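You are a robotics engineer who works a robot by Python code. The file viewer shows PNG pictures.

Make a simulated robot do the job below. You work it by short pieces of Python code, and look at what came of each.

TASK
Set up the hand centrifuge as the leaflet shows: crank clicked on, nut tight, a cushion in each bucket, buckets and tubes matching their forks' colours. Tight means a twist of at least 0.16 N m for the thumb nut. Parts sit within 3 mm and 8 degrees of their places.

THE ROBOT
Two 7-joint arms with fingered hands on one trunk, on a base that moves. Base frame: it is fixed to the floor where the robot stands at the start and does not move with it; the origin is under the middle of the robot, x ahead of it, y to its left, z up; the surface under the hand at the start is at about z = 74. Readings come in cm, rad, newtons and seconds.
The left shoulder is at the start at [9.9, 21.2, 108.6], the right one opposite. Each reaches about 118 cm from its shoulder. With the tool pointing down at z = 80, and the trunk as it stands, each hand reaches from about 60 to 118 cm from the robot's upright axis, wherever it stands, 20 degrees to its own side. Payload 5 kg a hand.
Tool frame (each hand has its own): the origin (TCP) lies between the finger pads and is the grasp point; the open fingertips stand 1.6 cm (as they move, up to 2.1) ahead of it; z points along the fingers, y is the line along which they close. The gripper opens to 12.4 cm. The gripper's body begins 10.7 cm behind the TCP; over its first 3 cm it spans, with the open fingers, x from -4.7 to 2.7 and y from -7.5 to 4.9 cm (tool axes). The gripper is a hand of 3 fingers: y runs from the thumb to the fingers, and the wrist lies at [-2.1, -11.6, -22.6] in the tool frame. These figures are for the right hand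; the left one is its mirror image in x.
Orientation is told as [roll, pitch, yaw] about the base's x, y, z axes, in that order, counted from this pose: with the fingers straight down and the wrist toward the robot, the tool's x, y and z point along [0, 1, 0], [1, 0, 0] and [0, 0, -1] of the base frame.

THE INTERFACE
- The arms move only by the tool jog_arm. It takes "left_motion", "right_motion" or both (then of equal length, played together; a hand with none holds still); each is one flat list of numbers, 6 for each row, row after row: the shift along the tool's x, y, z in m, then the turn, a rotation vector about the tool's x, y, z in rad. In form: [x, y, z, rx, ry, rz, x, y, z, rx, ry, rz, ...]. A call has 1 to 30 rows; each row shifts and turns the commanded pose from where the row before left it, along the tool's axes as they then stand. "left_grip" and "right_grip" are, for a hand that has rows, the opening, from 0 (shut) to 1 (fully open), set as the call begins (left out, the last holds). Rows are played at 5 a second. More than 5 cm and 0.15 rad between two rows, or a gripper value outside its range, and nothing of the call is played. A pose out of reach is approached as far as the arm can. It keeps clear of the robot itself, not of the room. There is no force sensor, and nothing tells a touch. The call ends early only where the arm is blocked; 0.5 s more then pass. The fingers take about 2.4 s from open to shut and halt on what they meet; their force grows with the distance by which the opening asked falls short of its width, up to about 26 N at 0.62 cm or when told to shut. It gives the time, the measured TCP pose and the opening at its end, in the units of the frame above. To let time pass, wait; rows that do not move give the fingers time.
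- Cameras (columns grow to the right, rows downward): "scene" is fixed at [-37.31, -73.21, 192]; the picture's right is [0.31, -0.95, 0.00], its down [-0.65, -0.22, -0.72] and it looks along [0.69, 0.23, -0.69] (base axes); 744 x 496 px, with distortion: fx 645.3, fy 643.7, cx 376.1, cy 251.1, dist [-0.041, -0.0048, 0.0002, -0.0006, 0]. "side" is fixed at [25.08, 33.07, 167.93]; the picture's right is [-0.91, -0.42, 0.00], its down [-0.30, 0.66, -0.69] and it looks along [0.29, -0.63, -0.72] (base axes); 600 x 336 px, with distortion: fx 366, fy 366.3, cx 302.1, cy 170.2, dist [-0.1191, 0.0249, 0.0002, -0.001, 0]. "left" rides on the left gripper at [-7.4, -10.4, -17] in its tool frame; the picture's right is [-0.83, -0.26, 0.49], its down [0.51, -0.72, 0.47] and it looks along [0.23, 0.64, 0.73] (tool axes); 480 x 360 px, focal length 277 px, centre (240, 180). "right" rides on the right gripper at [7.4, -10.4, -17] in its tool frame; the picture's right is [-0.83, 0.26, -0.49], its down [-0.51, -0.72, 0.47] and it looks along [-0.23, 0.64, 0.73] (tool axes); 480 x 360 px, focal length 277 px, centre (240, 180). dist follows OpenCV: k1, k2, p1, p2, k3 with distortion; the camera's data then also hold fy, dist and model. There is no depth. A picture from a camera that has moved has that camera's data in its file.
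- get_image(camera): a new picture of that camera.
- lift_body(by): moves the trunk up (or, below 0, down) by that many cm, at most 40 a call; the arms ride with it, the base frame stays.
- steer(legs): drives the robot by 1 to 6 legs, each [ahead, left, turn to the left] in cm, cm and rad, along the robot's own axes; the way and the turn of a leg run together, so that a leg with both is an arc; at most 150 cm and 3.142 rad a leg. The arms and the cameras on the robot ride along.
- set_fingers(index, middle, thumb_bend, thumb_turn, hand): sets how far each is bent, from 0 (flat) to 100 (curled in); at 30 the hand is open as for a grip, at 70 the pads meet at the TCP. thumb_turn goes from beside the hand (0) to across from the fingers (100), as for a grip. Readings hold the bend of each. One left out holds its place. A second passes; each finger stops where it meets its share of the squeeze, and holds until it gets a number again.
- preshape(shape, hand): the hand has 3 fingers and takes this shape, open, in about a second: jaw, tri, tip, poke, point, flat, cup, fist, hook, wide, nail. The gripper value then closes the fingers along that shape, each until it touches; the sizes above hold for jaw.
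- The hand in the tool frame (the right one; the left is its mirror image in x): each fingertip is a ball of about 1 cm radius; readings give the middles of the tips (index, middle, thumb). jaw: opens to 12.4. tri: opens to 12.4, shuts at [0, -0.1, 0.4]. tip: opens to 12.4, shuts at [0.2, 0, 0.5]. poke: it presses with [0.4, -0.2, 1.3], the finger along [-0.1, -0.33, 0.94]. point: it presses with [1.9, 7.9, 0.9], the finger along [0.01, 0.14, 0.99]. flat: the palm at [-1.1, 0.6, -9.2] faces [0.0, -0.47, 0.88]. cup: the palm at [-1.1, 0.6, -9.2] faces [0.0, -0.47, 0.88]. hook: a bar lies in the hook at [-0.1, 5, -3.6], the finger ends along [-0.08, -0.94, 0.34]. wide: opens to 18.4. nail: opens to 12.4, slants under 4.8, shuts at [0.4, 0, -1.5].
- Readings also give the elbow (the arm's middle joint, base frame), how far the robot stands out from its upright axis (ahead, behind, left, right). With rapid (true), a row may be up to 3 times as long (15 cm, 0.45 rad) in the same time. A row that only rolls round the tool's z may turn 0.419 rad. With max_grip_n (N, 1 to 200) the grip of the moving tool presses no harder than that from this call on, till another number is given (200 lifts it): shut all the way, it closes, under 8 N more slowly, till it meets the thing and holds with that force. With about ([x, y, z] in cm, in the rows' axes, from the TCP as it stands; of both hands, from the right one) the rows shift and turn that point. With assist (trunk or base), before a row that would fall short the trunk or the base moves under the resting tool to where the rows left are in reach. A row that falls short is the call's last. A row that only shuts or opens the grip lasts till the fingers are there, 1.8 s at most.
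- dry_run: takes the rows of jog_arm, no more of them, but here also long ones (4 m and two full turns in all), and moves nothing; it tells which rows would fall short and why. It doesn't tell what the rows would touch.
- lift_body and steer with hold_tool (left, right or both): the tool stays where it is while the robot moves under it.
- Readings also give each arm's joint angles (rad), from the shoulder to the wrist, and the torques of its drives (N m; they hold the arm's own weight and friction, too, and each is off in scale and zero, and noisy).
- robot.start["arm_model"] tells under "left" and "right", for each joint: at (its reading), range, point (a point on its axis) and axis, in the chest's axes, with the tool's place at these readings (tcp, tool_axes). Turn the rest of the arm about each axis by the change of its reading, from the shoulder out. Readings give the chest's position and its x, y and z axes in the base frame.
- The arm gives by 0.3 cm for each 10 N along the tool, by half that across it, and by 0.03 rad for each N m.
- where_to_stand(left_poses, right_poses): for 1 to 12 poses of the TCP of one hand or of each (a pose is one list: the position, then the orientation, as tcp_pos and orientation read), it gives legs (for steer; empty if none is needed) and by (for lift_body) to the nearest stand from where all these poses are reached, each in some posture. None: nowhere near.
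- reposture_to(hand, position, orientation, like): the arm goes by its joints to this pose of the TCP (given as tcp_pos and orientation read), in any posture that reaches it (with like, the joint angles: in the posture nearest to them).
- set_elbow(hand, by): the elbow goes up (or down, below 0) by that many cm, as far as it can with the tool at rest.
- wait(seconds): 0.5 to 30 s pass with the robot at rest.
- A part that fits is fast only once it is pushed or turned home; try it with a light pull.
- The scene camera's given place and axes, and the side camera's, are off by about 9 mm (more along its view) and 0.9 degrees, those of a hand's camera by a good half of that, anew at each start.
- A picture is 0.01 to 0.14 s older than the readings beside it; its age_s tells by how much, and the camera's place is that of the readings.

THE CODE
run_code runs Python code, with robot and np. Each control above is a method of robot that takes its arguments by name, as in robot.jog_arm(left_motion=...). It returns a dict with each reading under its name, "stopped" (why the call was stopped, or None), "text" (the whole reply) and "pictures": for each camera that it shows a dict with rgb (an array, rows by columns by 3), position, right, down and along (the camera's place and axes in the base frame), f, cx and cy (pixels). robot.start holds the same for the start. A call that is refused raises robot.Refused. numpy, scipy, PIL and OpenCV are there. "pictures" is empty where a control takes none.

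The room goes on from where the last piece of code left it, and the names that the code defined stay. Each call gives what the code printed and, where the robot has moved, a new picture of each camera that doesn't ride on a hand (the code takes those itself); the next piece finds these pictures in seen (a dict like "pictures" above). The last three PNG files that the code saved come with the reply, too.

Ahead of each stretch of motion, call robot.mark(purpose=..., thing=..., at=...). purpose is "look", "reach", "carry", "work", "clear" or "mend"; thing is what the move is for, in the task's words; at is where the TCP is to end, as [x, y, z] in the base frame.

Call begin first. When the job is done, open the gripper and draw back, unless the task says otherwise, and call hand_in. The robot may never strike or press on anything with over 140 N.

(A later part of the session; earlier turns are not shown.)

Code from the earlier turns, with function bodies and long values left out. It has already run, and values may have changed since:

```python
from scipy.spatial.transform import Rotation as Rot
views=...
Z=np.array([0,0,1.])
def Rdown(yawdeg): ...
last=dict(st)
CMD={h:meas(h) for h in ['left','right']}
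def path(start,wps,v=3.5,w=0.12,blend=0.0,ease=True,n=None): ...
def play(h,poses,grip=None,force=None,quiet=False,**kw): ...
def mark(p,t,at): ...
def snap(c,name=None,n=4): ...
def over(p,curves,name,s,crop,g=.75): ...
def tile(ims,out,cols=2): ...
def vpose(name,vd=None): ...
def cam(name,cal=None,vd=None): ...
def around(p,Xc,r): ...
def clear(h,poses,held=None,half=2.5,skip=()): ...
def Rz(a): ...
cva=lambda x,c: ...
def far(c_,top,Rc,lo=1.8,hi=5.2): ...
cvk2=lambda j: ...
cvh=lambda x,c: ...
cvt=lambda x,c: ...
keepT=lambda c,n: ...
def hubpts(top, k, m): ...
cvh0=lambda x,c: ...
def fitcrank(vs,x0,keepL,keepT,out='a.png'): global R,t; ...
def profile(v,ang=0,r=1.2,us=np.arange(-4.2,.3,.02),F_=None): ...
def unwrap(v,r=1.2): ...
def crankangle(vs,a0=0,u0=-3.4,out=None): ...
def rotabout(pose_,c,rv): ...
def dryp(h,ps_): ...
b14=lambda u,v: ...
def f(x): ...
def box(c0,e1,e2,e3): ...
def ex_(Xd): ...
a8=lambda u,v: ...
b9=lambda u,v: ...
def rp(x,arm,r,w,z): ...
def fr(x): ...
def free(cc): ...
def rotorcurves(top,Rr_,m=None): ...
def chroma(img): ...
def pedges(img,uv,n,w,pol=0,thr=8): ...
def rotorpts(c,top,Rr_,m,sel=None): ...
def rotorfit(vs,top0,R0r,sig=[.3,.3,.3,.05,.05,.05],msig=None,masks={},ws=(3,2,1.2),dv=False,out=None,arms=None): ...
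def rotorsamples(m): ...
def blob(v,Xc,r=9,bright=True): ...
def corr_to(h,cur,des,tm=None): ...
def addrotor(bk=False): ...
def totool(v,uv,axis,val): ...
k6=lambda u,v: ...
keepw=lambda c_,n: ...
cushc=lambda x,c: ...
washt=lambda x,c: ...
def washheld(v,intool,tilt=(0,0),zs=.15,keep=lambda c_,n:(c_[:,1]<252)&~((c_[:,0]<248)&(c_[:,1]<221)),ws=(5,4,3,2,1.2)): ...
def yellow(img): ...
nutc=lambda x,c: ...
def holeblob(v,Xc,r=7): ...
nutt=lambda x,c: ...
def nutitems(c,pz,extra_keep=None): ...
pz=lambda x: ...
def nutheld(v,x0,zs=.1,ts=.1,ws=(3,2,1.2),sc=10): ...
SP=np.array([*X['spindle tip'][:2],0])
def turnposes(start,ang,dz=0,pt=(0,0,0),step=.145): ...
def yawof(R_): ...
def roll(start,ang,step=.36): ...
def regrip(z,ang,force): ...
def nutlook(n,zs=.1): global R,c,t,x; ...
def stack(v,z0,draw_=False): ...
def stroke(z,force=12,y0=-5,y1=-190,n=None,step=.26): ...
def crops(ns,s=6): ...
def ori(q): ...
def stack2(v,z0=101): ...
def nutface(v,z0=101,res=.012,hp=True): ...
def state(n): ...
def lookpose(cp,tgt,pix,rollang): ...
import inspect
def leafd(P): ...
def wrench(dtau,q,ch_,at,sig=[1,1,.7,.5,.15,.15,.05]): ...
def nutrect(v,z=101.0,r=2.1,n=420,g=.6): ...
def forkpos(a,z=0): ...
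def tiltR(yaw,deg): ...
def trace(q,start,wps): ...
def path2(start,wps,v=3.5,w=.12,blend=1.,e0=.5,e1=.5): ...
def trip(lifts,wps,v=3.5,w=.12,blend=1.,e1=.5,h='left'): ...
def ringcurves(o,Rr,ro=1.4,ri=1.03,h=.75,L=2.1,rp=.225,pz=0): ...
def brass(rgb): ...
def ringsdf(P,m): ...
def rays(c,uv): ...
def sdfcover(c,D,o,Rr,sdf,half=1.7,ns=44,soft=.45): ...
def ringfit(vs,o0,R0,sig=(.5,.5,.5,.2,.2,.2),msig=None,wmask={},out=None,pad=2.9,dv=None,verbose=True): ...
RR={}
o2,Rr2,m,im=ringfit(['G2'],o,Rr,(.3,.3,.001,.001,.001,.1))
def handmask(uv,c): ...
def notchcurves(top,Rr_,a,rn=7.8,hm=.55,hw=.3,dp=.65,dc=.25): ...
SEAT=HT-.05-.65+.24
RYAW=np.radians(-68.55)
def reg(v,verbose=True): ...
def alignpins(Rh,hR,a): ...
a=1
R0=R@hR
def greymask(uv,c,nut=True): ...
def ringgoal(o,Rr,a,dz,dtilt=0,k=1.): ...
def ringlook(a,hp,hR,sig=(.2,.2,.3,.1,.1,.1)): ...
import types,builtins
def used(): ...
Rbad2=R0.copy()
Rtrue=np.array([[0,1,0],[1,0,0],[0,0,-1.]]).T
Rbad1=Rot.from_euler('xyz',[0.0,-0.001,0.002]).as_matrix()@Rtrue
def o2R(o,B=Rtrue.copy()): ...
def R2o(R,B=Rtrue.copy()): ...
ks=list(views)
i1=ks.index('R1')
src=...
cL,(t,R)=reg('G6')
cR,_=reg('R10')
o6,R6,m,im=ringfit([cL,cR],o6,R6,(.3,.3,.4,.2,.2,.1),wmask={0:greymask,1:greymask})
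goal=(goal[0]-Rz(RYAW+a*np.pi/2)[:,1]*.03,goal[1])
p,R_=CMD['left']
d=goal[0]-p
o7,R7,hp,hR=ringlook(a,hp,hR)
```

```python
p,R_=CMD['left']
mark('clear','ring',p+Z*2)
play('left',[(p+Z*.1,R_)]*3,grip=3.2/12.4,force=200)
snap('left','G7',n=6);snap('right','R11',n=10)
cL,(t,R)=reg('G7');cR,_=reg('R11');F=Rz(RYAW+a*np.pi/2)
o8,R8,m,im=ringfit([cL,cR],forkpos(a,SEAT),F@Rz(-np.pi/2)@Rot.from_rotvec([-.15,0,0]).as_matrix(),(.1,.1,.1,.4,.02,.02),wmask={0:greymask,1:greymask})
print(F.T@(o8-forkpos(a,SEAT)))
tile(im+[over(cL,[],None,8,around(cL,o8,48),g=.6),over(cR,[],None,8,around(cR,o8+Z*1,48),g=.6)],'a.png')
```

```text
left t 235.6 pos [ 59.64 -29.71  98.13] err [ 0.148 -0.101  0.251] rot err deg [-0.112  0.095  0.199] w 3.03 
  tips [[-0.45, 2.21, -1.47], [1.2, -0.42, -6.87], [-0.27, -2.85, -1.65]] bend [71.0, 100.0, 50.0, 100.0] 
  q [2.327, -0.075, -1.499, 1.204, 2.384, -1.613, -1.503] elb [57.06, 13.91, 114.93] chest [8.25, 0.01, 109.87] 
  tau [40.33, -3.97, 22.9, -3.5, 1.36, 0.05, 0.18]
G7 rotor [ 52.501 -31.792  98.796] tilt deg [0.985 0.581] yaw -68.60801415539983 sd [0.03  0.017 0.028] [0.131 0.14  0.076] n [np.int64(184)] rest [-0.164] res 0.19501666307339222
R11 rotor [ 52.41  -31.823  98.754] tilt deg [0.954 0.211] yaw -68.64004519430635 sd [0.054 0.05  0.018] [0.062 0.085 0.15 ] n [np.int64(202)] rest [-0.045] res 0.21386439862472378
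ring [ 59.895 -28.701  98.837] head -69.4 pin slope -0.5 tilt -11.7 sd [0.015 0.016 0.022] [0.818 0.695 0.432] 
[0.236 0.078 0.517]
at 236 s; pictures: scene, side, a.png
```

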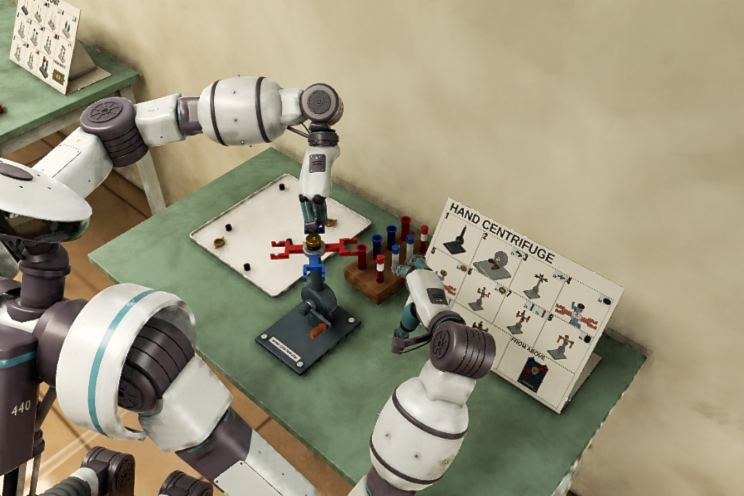

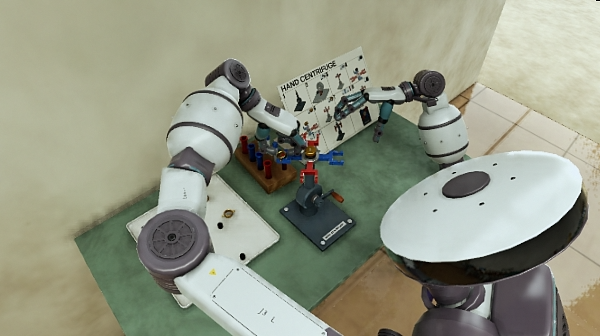

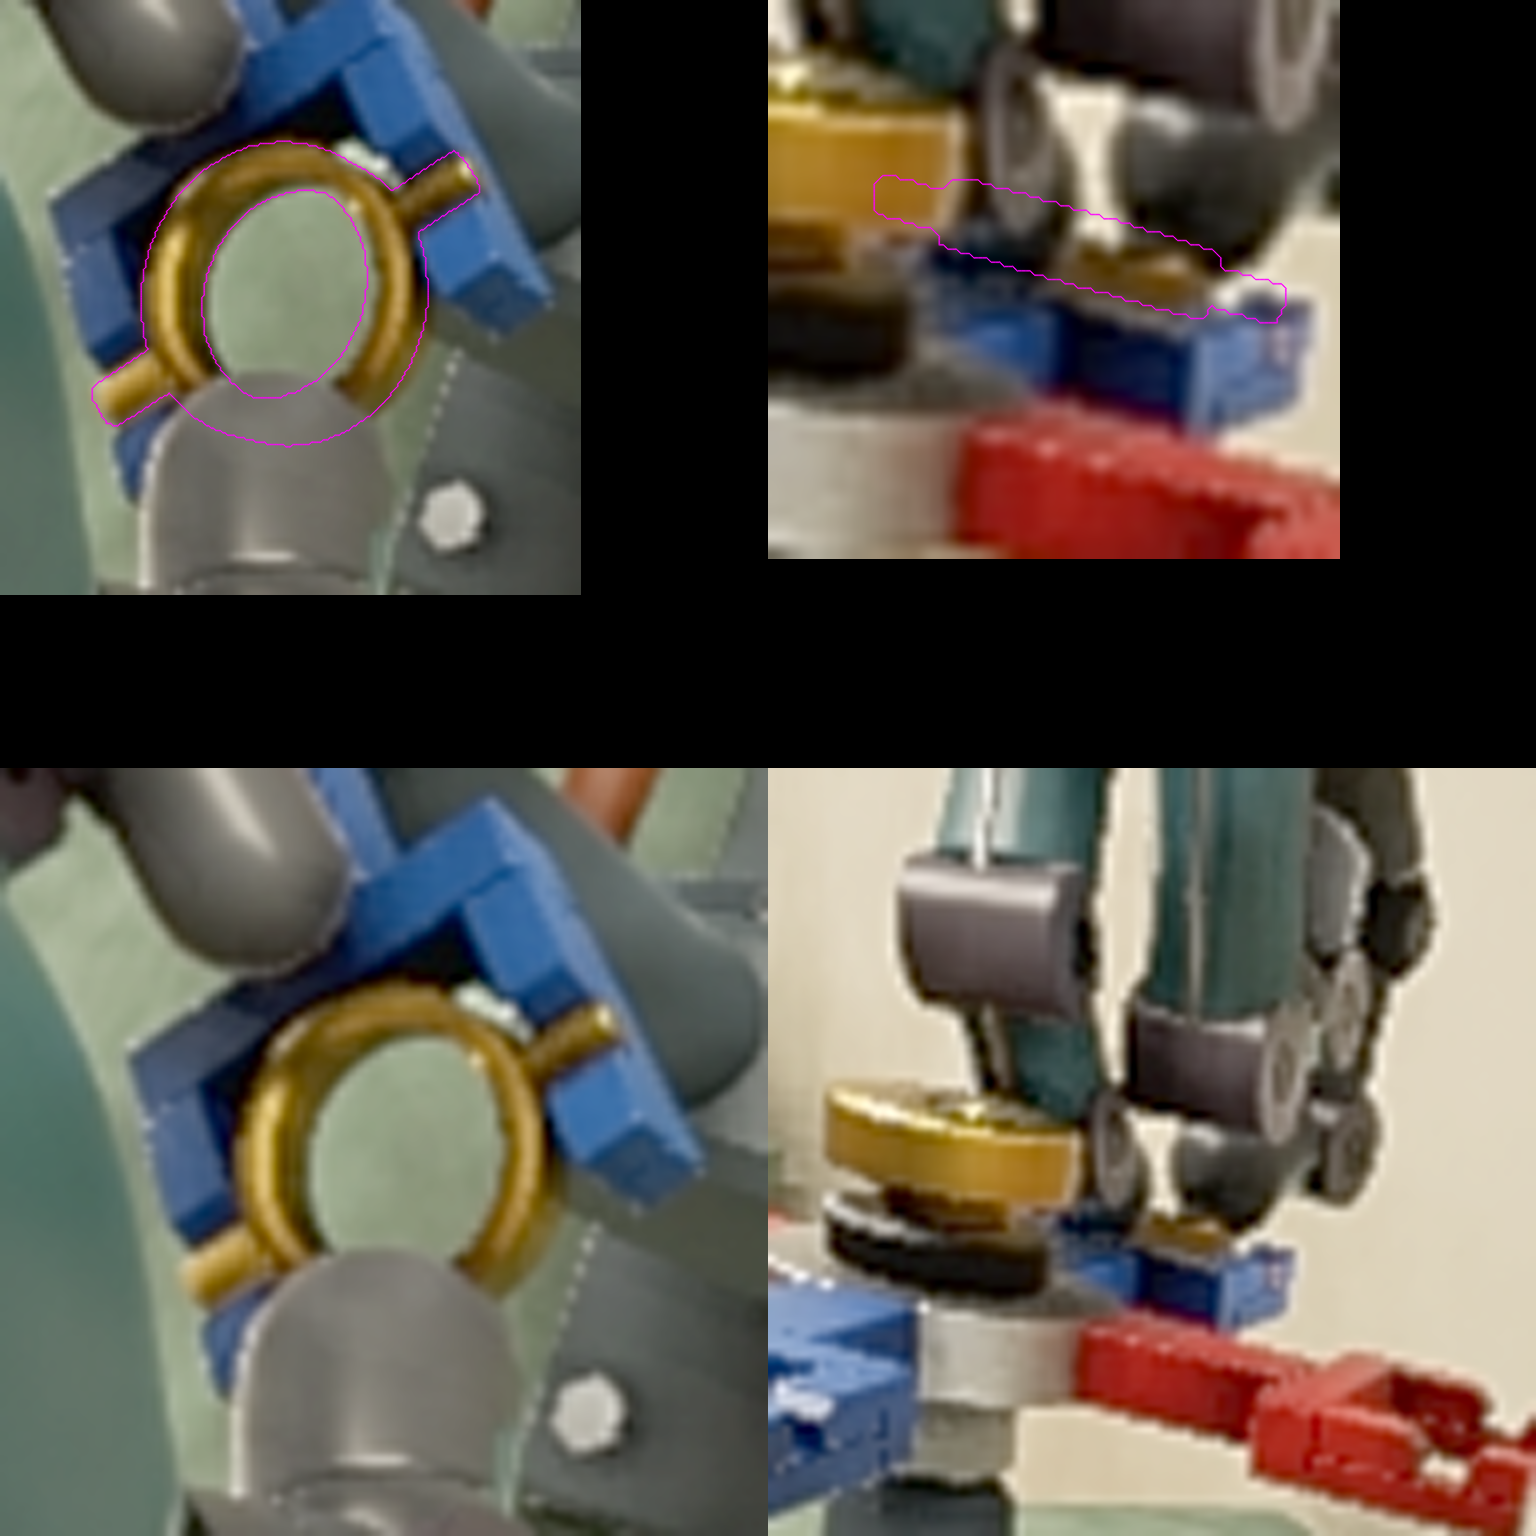

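```python
def forkmask(uv,c):
    a=c['rgb'].astype(float);m=((a[...,2]>a[...,0]+12)|((a[...,0]>2.1*a[...,1])&(a[...,0]>60))).astype(np.uint8)
    return greymask(uv,c)*(1-m[uv[:,1],uv[:,0]])
def seated(a,c,t0=10,out=None):
    F=Rz(RYAW+a*np.pi/2)
    o,Rr,m,im=ringfit([c],forkpos(a,SEAT),F@Rz(-np.pi/2)@Rot.from_rotvec([-np.radians(t0),0,0]).as_matrix(),(.1,.1,.03,.4,.01,.02),wmask={0:forkmask},verbose=False,out=out)
    print('fork',a,'offset',F.T@(o-forkpos(a,SEAT)),'outer side down %.1f'%np.degrees(np.arcsin((F.T@Rr[:,2])[0])));return im
im=seated(1,cL,10)+seated(1,cL,20)
tile(im+[over(cR,ringcurves(forkpos(a,SEAT),F@Rz(-np.pi/2)@Rot.from_rotvec([-np.radians(15),0,0]).as_matrix()),None,14,around(cR,o8,22),g=.6)],'a.png',3)
```

```text
fork 1 offset [ 0.024 -0.019  0.184] outer side down 16.8
fork 1 offset [ 0.032 -0.015  0.195] outer side down 16.7
at 236 s; pictures: a.png
```

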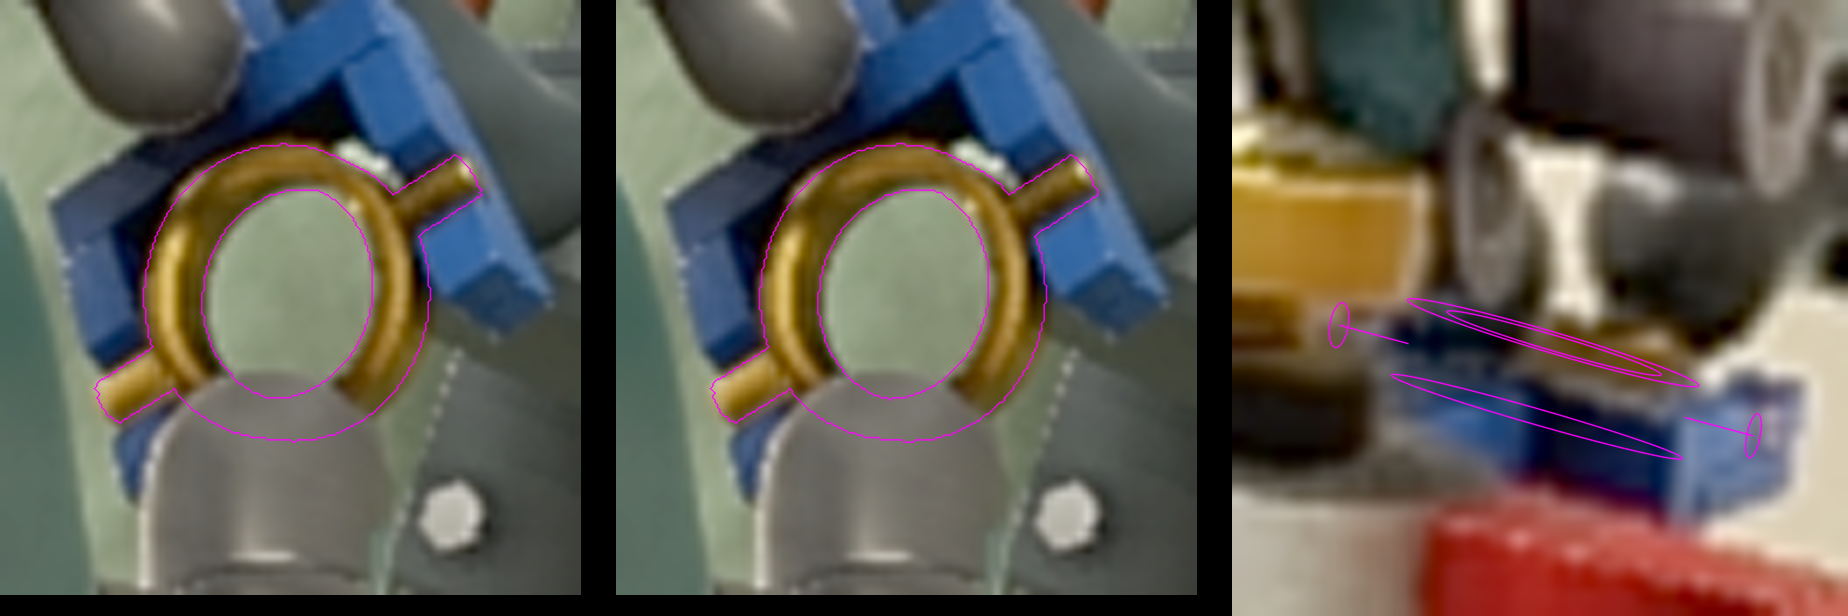

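```python
p,R_=CMD['left'];tipw=t+R@np.array(last['left_fingertips'][0]);rt=F.T@(tipw-SP);print(rt)
d=F[:,0]*(6.5-rt[0])
mark('work','ring',p+d+Z*.25)
play('left',[(p+Z*.6+d*.1,R_),(p+Z*.95+d*.6,R_),(p+Z*.75+d,R_),(p+Z*.4+d,R_),(p+Z*.24+d,R_)])
snap('left','G8',n=6);snap('right','R12',n=10)
cL,(t,R)=reg('G8');cR,_=reg('R12')
im=seated(1,cL,5)
tile(im+[over(cL,[],None,8,around(cL,o8,48),g=.6),over(cR,[],None,8,around(cR,o8+Z*1,48),g=.6)],'a.png')
```

```text
[ 5.245  0.066 99.82 ]
left t 236.9 pos [ 60.77 -29.32  98.22] err [ 0.11  -0.17   0.101] rot err deg [-0.112  0.095  0.314] w 3.26 
  tips [[-0.46, 2.55, -1.55], [1.28, -0.5, -5.74], [-0.33, -2.66, -1.63]] bend [71.0, 93.0, 50.0, 100.0] 
  q [2.32, -0.077, -1.504, 1.171, 2.381, -1.63, -1.527] elb [57.01, 13.94, 115.28] chest [8.08, -0.05, 110.17] 
  tau [40.52, -3.38, 23.67, -3.72, 1.46, 0.1, 0.14]
G8 rotor [ 52.45  -31.767  98.806] tilt deg [0.252 0.348] yaw -68.51664794135759 sd [0.032 0.017 0.028] [0.123 0.126 0.073] n [np.int64(191)] rest [-0.181] res 0.17900392346497773
R12 rotor [ 52.353 -31.864  98.761] tilt deg [ 0.347 -0.03 ] yaw -68.58264205349633 sd [0.054 0.05  0.018] [0.055 0.085 0.135] n [np.int64(206)] rest [-0.115] res 0.21462054643987893
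fork 1 offset [-0.031 -0.032  0.08 ] outer side down -4.7
at 237 s; pictures: scene, side, a.png
```

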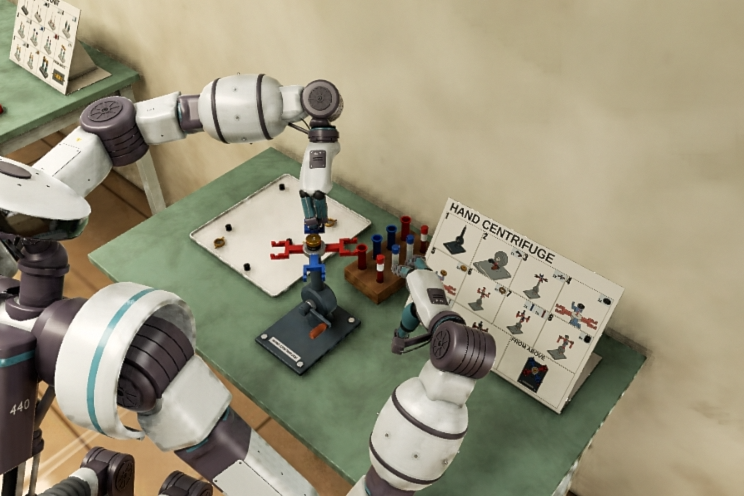

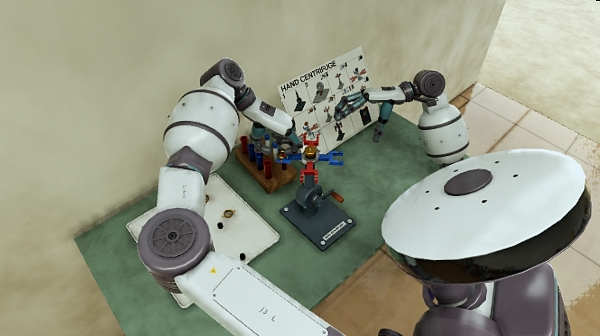

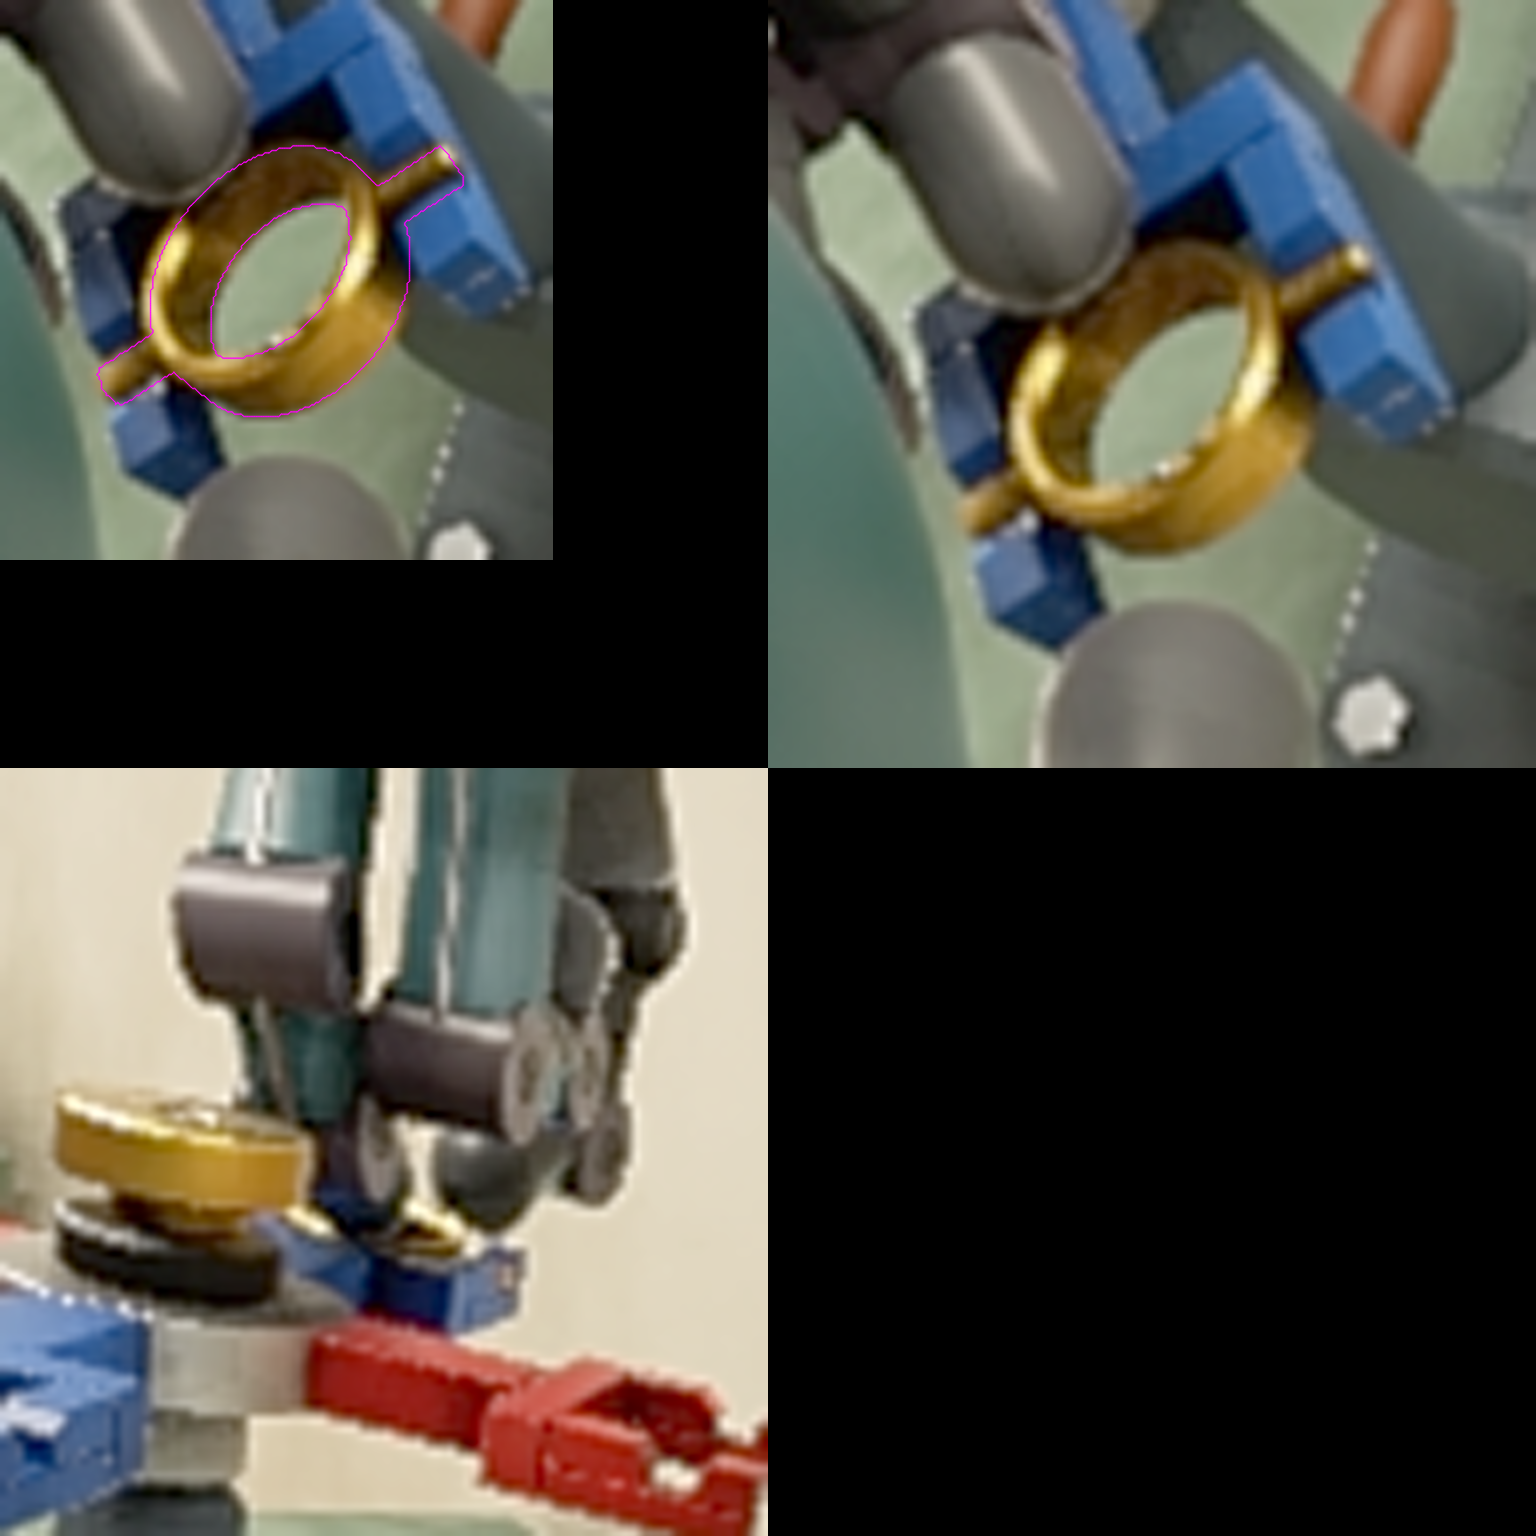

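```python
o_,R_t,m,im=ringfit(['G2'],o2,Rr2,(.1,.1,.03,.4,.01,.02),wmask={0:greymask})
def ringhover(k,o,head,via,yaw=None,lifts=(.7,2.2)):
    Rg=Rdown(yaw);hov=np.array([o[0],o[1],76.7])+Rg@[.36,.06,0]
    ps=trip(lifts,via+[(hov+Z*5,Rg),(hov,Rg)],v=3.5,w=.13,e1=.4)
    print(len(ps),clear('left',ps[2:-1],half=3.5));return ps,hov
p,R_=CMD['left']
ps,hov=ringhover('ring2',RR['ring2'][0],.2,[(p+Z*3.5+[2,5,0],Rdown(-152)),(np.array([67.5,-8,93.]),Rdown(-112))],yaw=-89.8)
if dryp('left',ps):
    mark('reach','ring',hov-Z*2.8)
    play('left',ps,grip=3.9/12.4,force=200)
    snap('left','G9',n=6);snap('right','R13',n=10)
    o,Rr,m,im=ringfit(['G9'],RR['ring2'][0],RR['ring2'][1],(.3,.3,.001,.001,.001,.1),wmask={0:greymask})
    t,R=vpose('G9');print('ring in tool',R.T@(o-t),'pose err',t-hov)
    cR,_=reg('R13')
    tile([over(cam('G9'),[],None,2,(0,0,480,360))]+im+[over(cR,[],None,12,around(cR,forkpos(1,SEAT),30),g=.6)],'a.png')
```

```text
ring [69.293 -3.447 75.395] head -67.5 pin slope -1.2 tilt 0.3 sd [0.026 0.037 0.062] [0.655 0.537 0.445] 
16 [((0.6, 0), ('hand', 'bar1')), ((0.7, 0), ('hand', 'arm1')), ((0.7, 0), ('hand', 'pr11')), ((2.1, 0), ('hand', 'pr1-1')), ((2.3, 12), ('hand', 'table')), ((3.7, 0), ('hand', 'stud'))]
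left t 240.6 pos [69.23  3.25 76.75] err [-0.19  -0.118  0.05 ] rot err deg [-0.172 -0.058 -0.04 ] w 3.94 
  tips [[-0.41, 2.94, -1.48], [1.28, -0.5, -5.74], [-0.3, -3.03, -1.76]] bend [69.0, 93.0, 50.0, 100.0] 
  q [2.251, 0.733, -1.847, 1.806, 1.97, -0.785, -0.712] elb [47.48, 50.62, 110.01] chest [8.25, 0.06, 110.12] 
  tau [36.58, -5.73, 24.54, -1.87, 0.88, 0.87, 0.14]
ring [69.06   3.416 74.89 ] head 0.5 pin slope 0.0 tilt -0.0 sd [0.008 0.008 0.001] [0.059 0.057 0.472] 
ring in tool [-0.232 -0.219  1.842] pose err [-0.13  -0.166  0.033]
R13 rotor [ 52.423 -31.806  98.756] tilt deg [ 0.082 -0.133] yaw -68.78209354499313 sd [0.056 0.051 0.019] [0.06  0.081 0.164] n [np.int64(216)] rest [-0.061] res 0.216054947878103
at 241 s; pictures: scene, side, a.png
```

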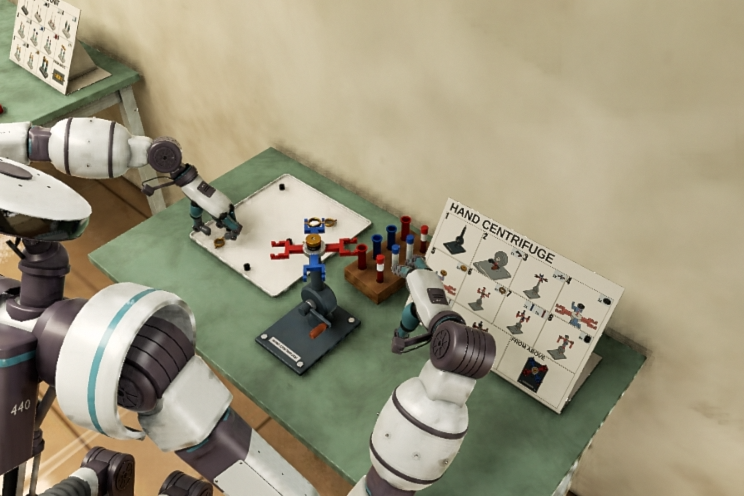

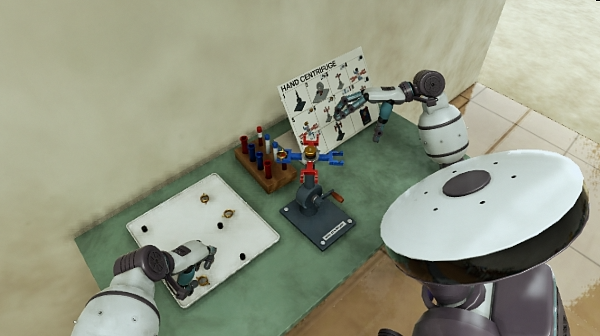

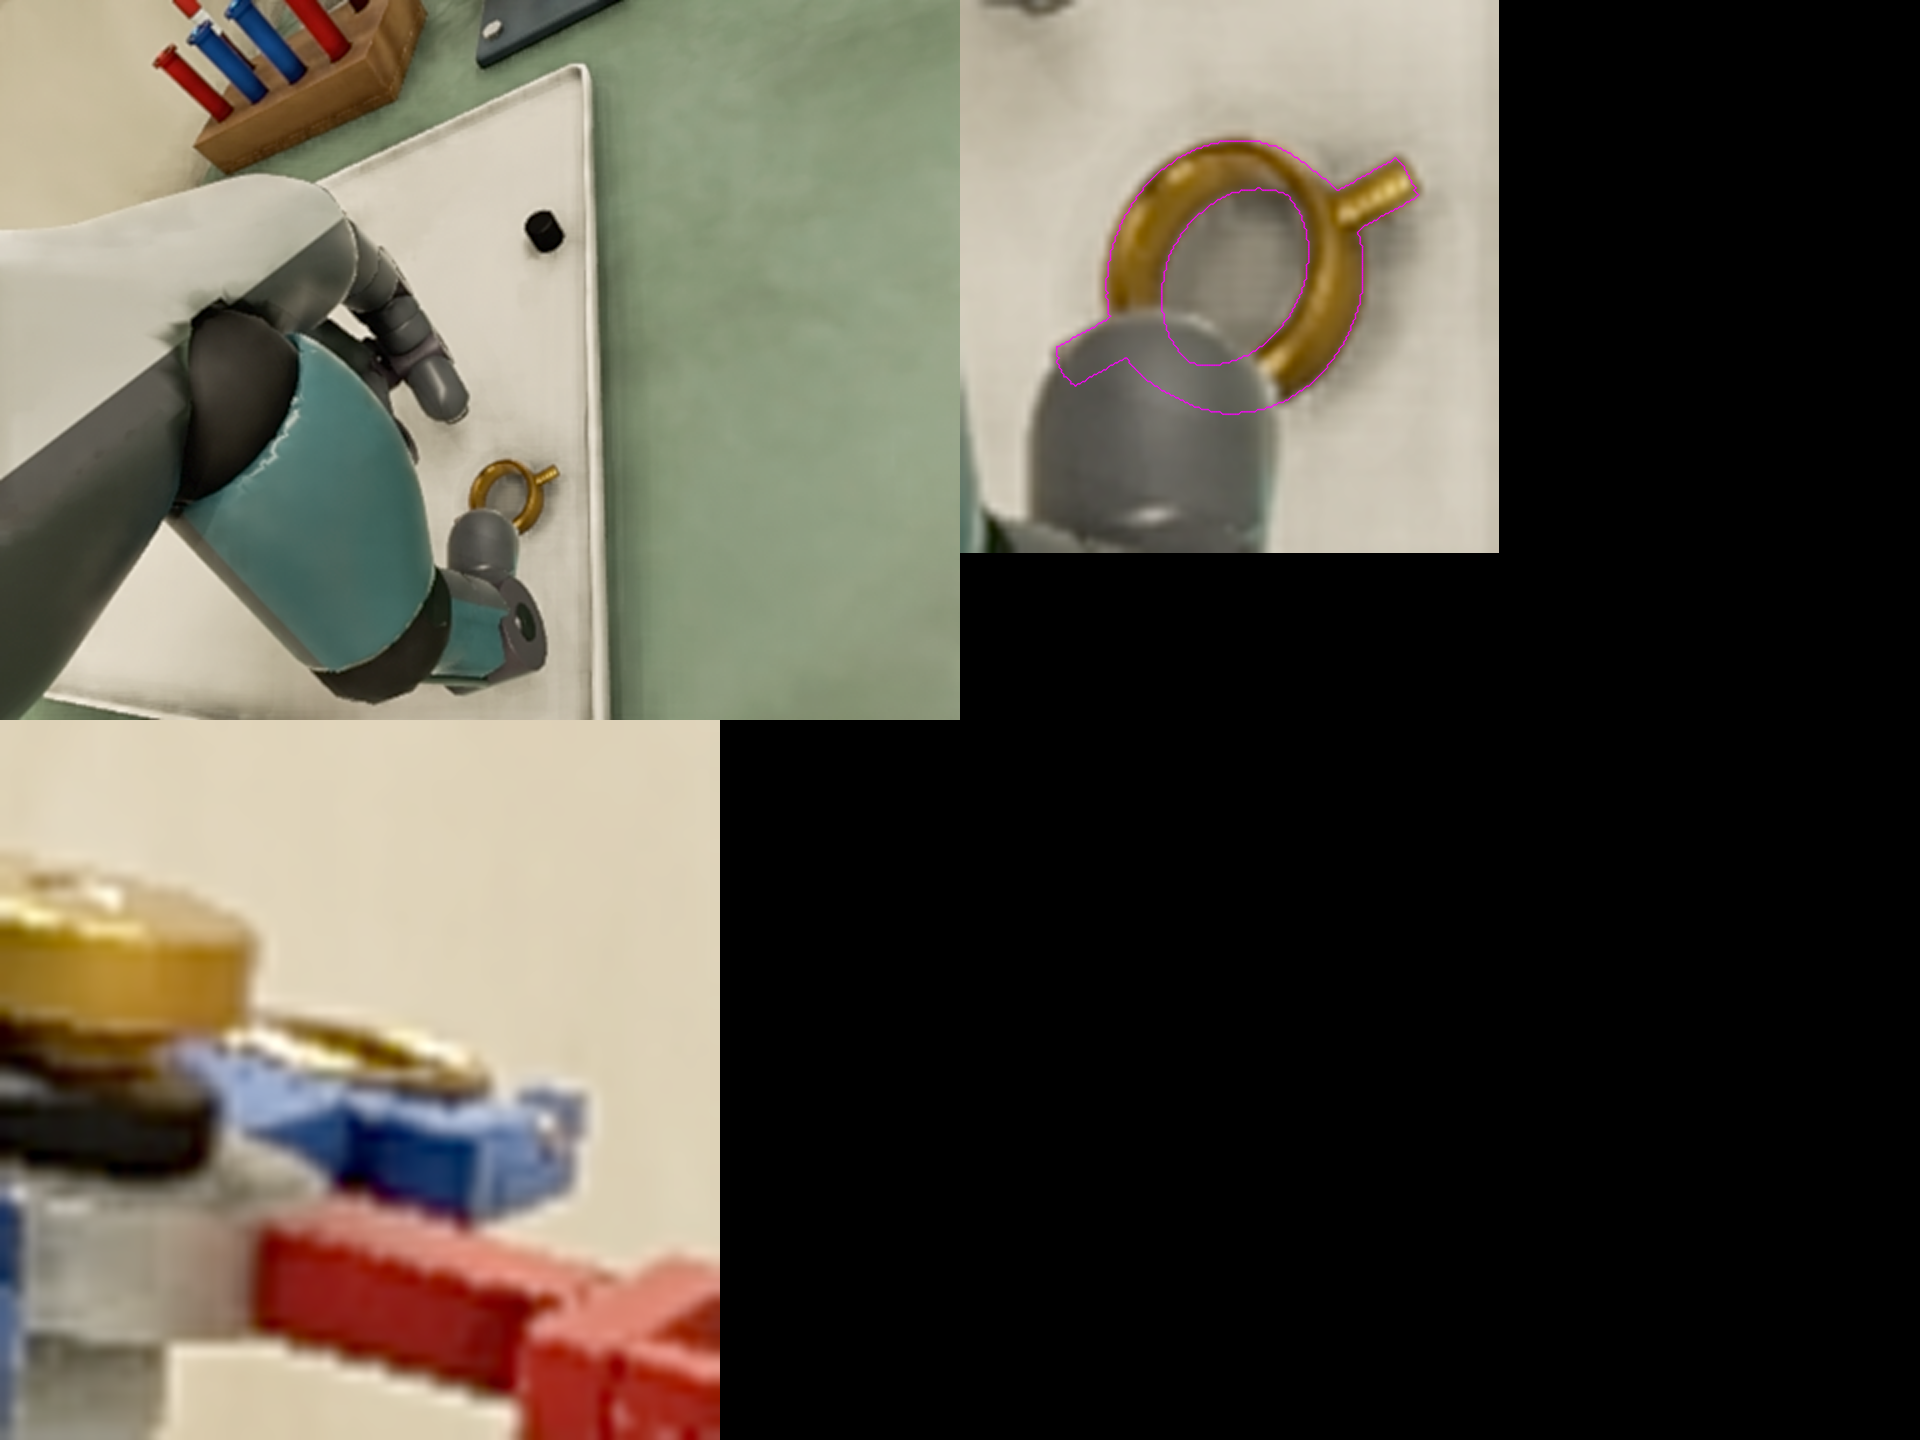

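```python
def ringpick(o,Rr,t,R,yaw,zact=73.93,tilt=-3):
    Rg=tiltR(yaw,tilt);err=t-CMD['left'][0]
    p=np.array([o[0],o[1],0])-(Rg@[-.36,-.1,-.9])*[1,1,0]-err*[1,1,0]+Z*(zact-np.clip(err[2],0,.15))
    play('left',path(CMD['left'],[(p+Z*.06,Rg)],v=1.0))
    play('left',[(p,Rg)]*6,grip=0,force=5)
    v0='G%d'%len(views);snap('left',v0,n=2)
    mark('carry','ring',p+Z*2.7)
    play('left',[(p+Z*z,Rg) for z in (.4,1.1,1.9,2.7)])
    v='G%d'%len(views);snap('left',v,n=6);t,R=vpose(v)
    o4,R4,m,im=ringfit([v],t+R@[-.45,-.27,-.7],Rr,(.15,.15,.02,.3,.3,.2),wmask={0:greymask})
    print('in tool',R.T@(o4-t))
    tile([over(cam(v0),[],None,10,(205,200,275,270)),over(cam(v),[],None,10,(205,200,275,270))]+im,'a.png')
    return R.T@(o4-t),R.T@R4
hp,hR=ringpick(o,Rr,t,R,-89.6)
```

```text
left t 241.8 pos [69.5   3.27 74.05] err [-0.05  -0.261  0.093] rot err deg [-0.192 -0.058 -0.243] w 3.94 
  tips [[-0.41, 2.94, -1.48], [1.28, -0.5, -5.74], [-0.3, -3.03, -1.76]] bend [70.0, 93.0, 50.0, 100.0] 
  q [2.258, 0.703, -1.894, 1.789, 1.936, -0.78, -0.691] elb [48.77, 49.28, 110.04] chest [8.29, 0.02, 109.8] 
  tau [36.1, -5.64, 23.84, -2.52, 0.96, 0.73, 0.31]
left t 243.9 pos [69.51  3.45 74.06] err [-0.04  -0.081  0.163] rot err deg [-0.021  0.114 -0.119] w 2.24 
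  tips [[-0.48, 1.93, -1.42], [1.31, -0.27, -6.85], [-0.33, -2.36, -1.77]] bend [72.0, 99.0, 50.0, 100.0] 
  q [2.258, 0.703, -1.894, 1.787, 1.934, -0.78, -0.693] elb [48.77, 49.28, 110.04] chest [8.28, 0.03, 109.8] 
  tau [34.68, -6.88, 23.97, -2.42, 0.89, 0.52, -0.06]
left t 245.2 pos [69.68  3.45 76.58] err [ 0.13  -0.081 -0.017] rot err deg [-0.021  0.114 -0.119] w 2.03 
  tips [[-0.56, 1.8, -1.46], [1.35, -0.43, -6.5], [-0.31, -2.35, -1.55]] bend [73.0, 97.0, 50.0, 100.0] 
  q [2.283, 0.71, -1.88, 1.796, 1.951, -0.806, -0.684] elb [48.36, 49.78, 111.37] chest [8.12, 0.07, 110.14] 
  tau [37.27, -7.01, 24.29, -1.59, 1.09, 0.53, 0.21]
ring [69.103  3.801 77.24 ] head 2.5 pin slope -1.0 tilt -12.6 sd [0.017 0.024 0.043] [0.961 0.563 0.35 ] 
in tool [-0.569 -0.342 -0.66 ]
at 245 s; pictures: scene, side, a.png
```

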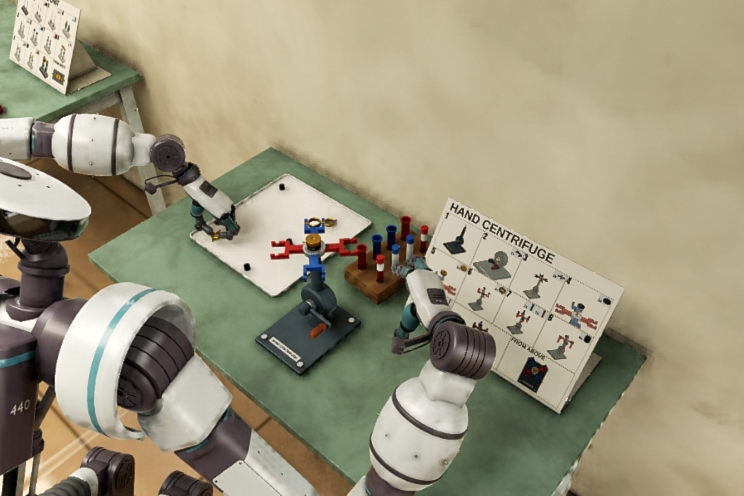

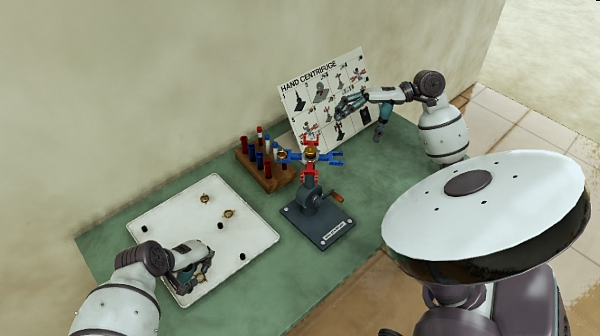

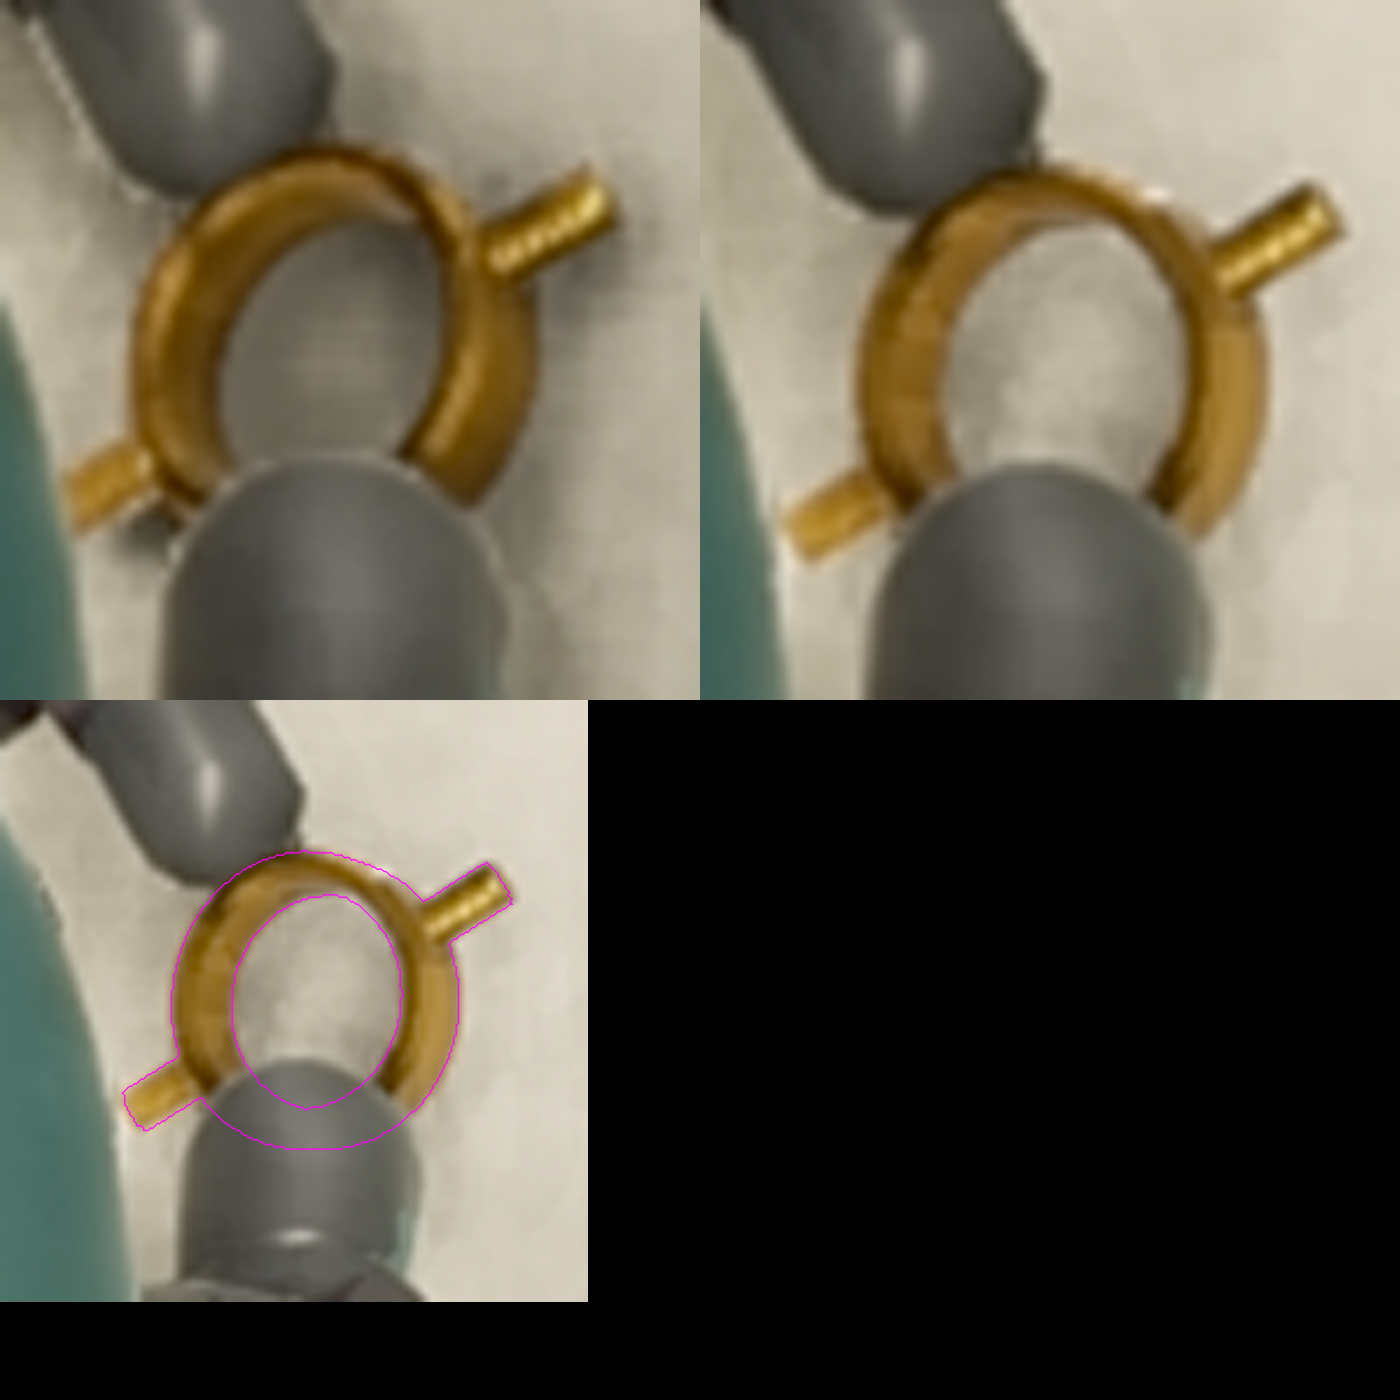

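```python
def ringcarry(a,yaw,tilt,hp,hR,via,dz=1.5):
    Rp=alignpins(tiltR(yaw,tilt),hR,a);tp=forkpos(a,SEAT+dz-.1)-Rp@hp;p,R_=CMD['left'];F=Rz(RYAW+a*np.pi/2)
    ps=path2(CMD['left'],[(p+Z*5,R_)]+[(np.array(q,float),Rp if Rq is None else Rq) for q,Rq in via]+[(tp+Z*3.2+F[:,0]*.5,Rp),(tp,Rp)],v=3,w=.1,e1=.3)
    ps=ps[:-1]+[(tp+Z*.35,Rp)]+ps[-1:] if ps[-2][0][2]-tp[2]>1 else ps
    print(tp,R2o(Rp),len(ps),clear('left',ps[:-3],held=[[*hp,2.2]],half=4));print(np.array([F.T@(q[0]-tp) for q in ps[-6:]]).round(1));return ps,tp
a=2;hp=np.array([-.57,-.36,-.74])
ps,tp=ringcarry(a,-68.55,5,hp,hR,[((57,-11,100),None),((50.5,-20,103.5),None)])
print(dryp('left',ps+[(tp-Z*1.,ps[-1][1])]))
```

```text
[ 50.285 -24.658  99.027] [ 0.023 -0.086 -1.236] 19 [((1.8, 0), ('hand', 'table')), ((2.2, 0), ('held', 'table')), ((2.9, 15), ('hand', 'bar2')), ((2.9, 15), ('hand', 'pr2-1')), ((3.2, 15), ('hand', 'arm2')), ((3.2, 15), ('held', 'pr2-1'))]
[[ 6.7 -5.6  3.1]
 [ 5.1 -3.3  3.8]
 [ 3.4 -1.7  4. ]
 [ 1.4 -0.5  3. ]
 [ 0.1 -0.   0.8]
 [ 0.   0.   0. ]]
True
at 245 s; pictures: scene, side
```

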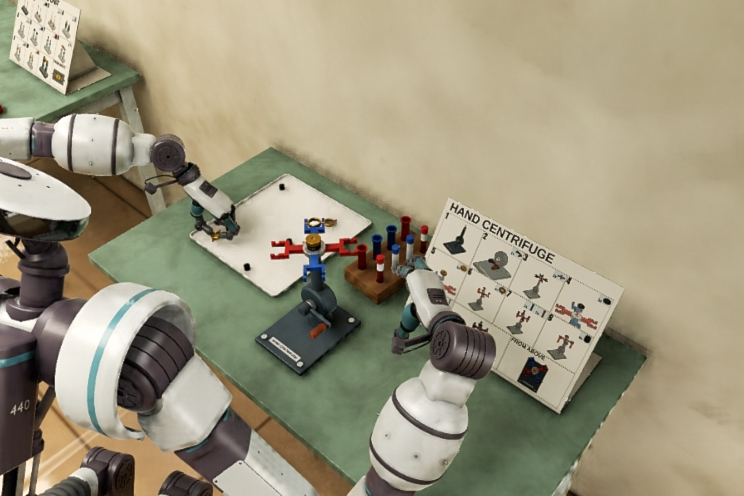

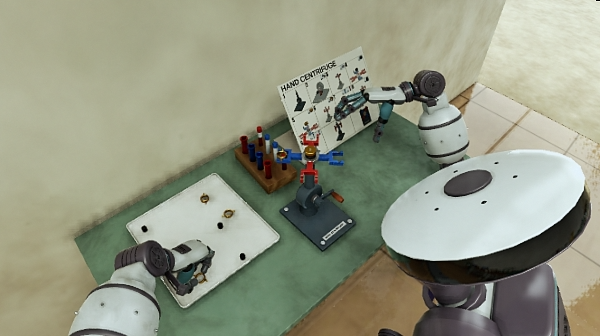

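```python
def soften(ps,F,zs=(1.6,.6,.15,0)):
    tp,Rp=ps[-1];q=[x for x in ps if not(np.linalg.norm((x[0]-tp)[:2])<.8 and x[0][2]-tp[2]<zs[0]+.6)]
    return q+[(tp+Z*z+(q[-1][0]-tp)*[1,1,0]*(.3 if i==0 else 0),Rp) for i,z in enumerate(zs)]
F=Rz(RYAW+a*np.pi/2);ps=soften(ps,F)
mark('carry','ring',tp-Z*.8)
play('left',ps)
o7,R7,hp,hR=ringlook(a,hp,hR)
```

```text
left t 250.1 pos [ 50.34 -24.67  99.17] err [ 0.055 -0.012  0.143] rot err deg [-0.208 -0.031  0.234] w 1.95 
  tips [[-0.55, 1.8, -1.44], [1.32, -0.34, -6.81], [-0.4, -2.3, -1.64]] bend [73.0, 99.0, 50.0, 100.0] 
  q [2.615, 0.307, -1.676, 2.129, 1.403, -0.805, 0.782] elb [52.62, 32.28, 127.61] chest [8.15, 0.07, 110.09] 
  tau [31.06, -2.3, 23.36, -6.67, -0.13, 0.95, -0.01]
G118 rotor [ 52.385 -31.657  98.78 ] tilt deg [-0.056 -0.043] yaw -68.24507260536515 sd [0.016 0.025 0.025] [0.091 0.082 0.06 ] n [np.int64(209)] rest [-0.215] res 0.20078184408124056
R118 rotor [ 52.297 -31.889  98.769] tilt deg [0.318 0.016] yaw -68.47512920149612 sd [0.054 0.049 0.018] [0.057 0.089 0.144] n [np.int64(190)] rest [-0.201] res 0.22443950086762224
ring [ 49.774 -24.457  99.916] head 18.2 pin slope -7.1 tilt -16.7 sd [0.011 0.01  0.012] [0.636 0.442 0.333] 
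in tool [-0.534 -0.335 -0.809] FORK frame [-0.071 -0.168  1.596] pin yaw -3.3 slope 7.1, outer side down 16.4 hand err [0.046 0.041 0.128]
at 250 s; pictures: scene, side, a.png
```

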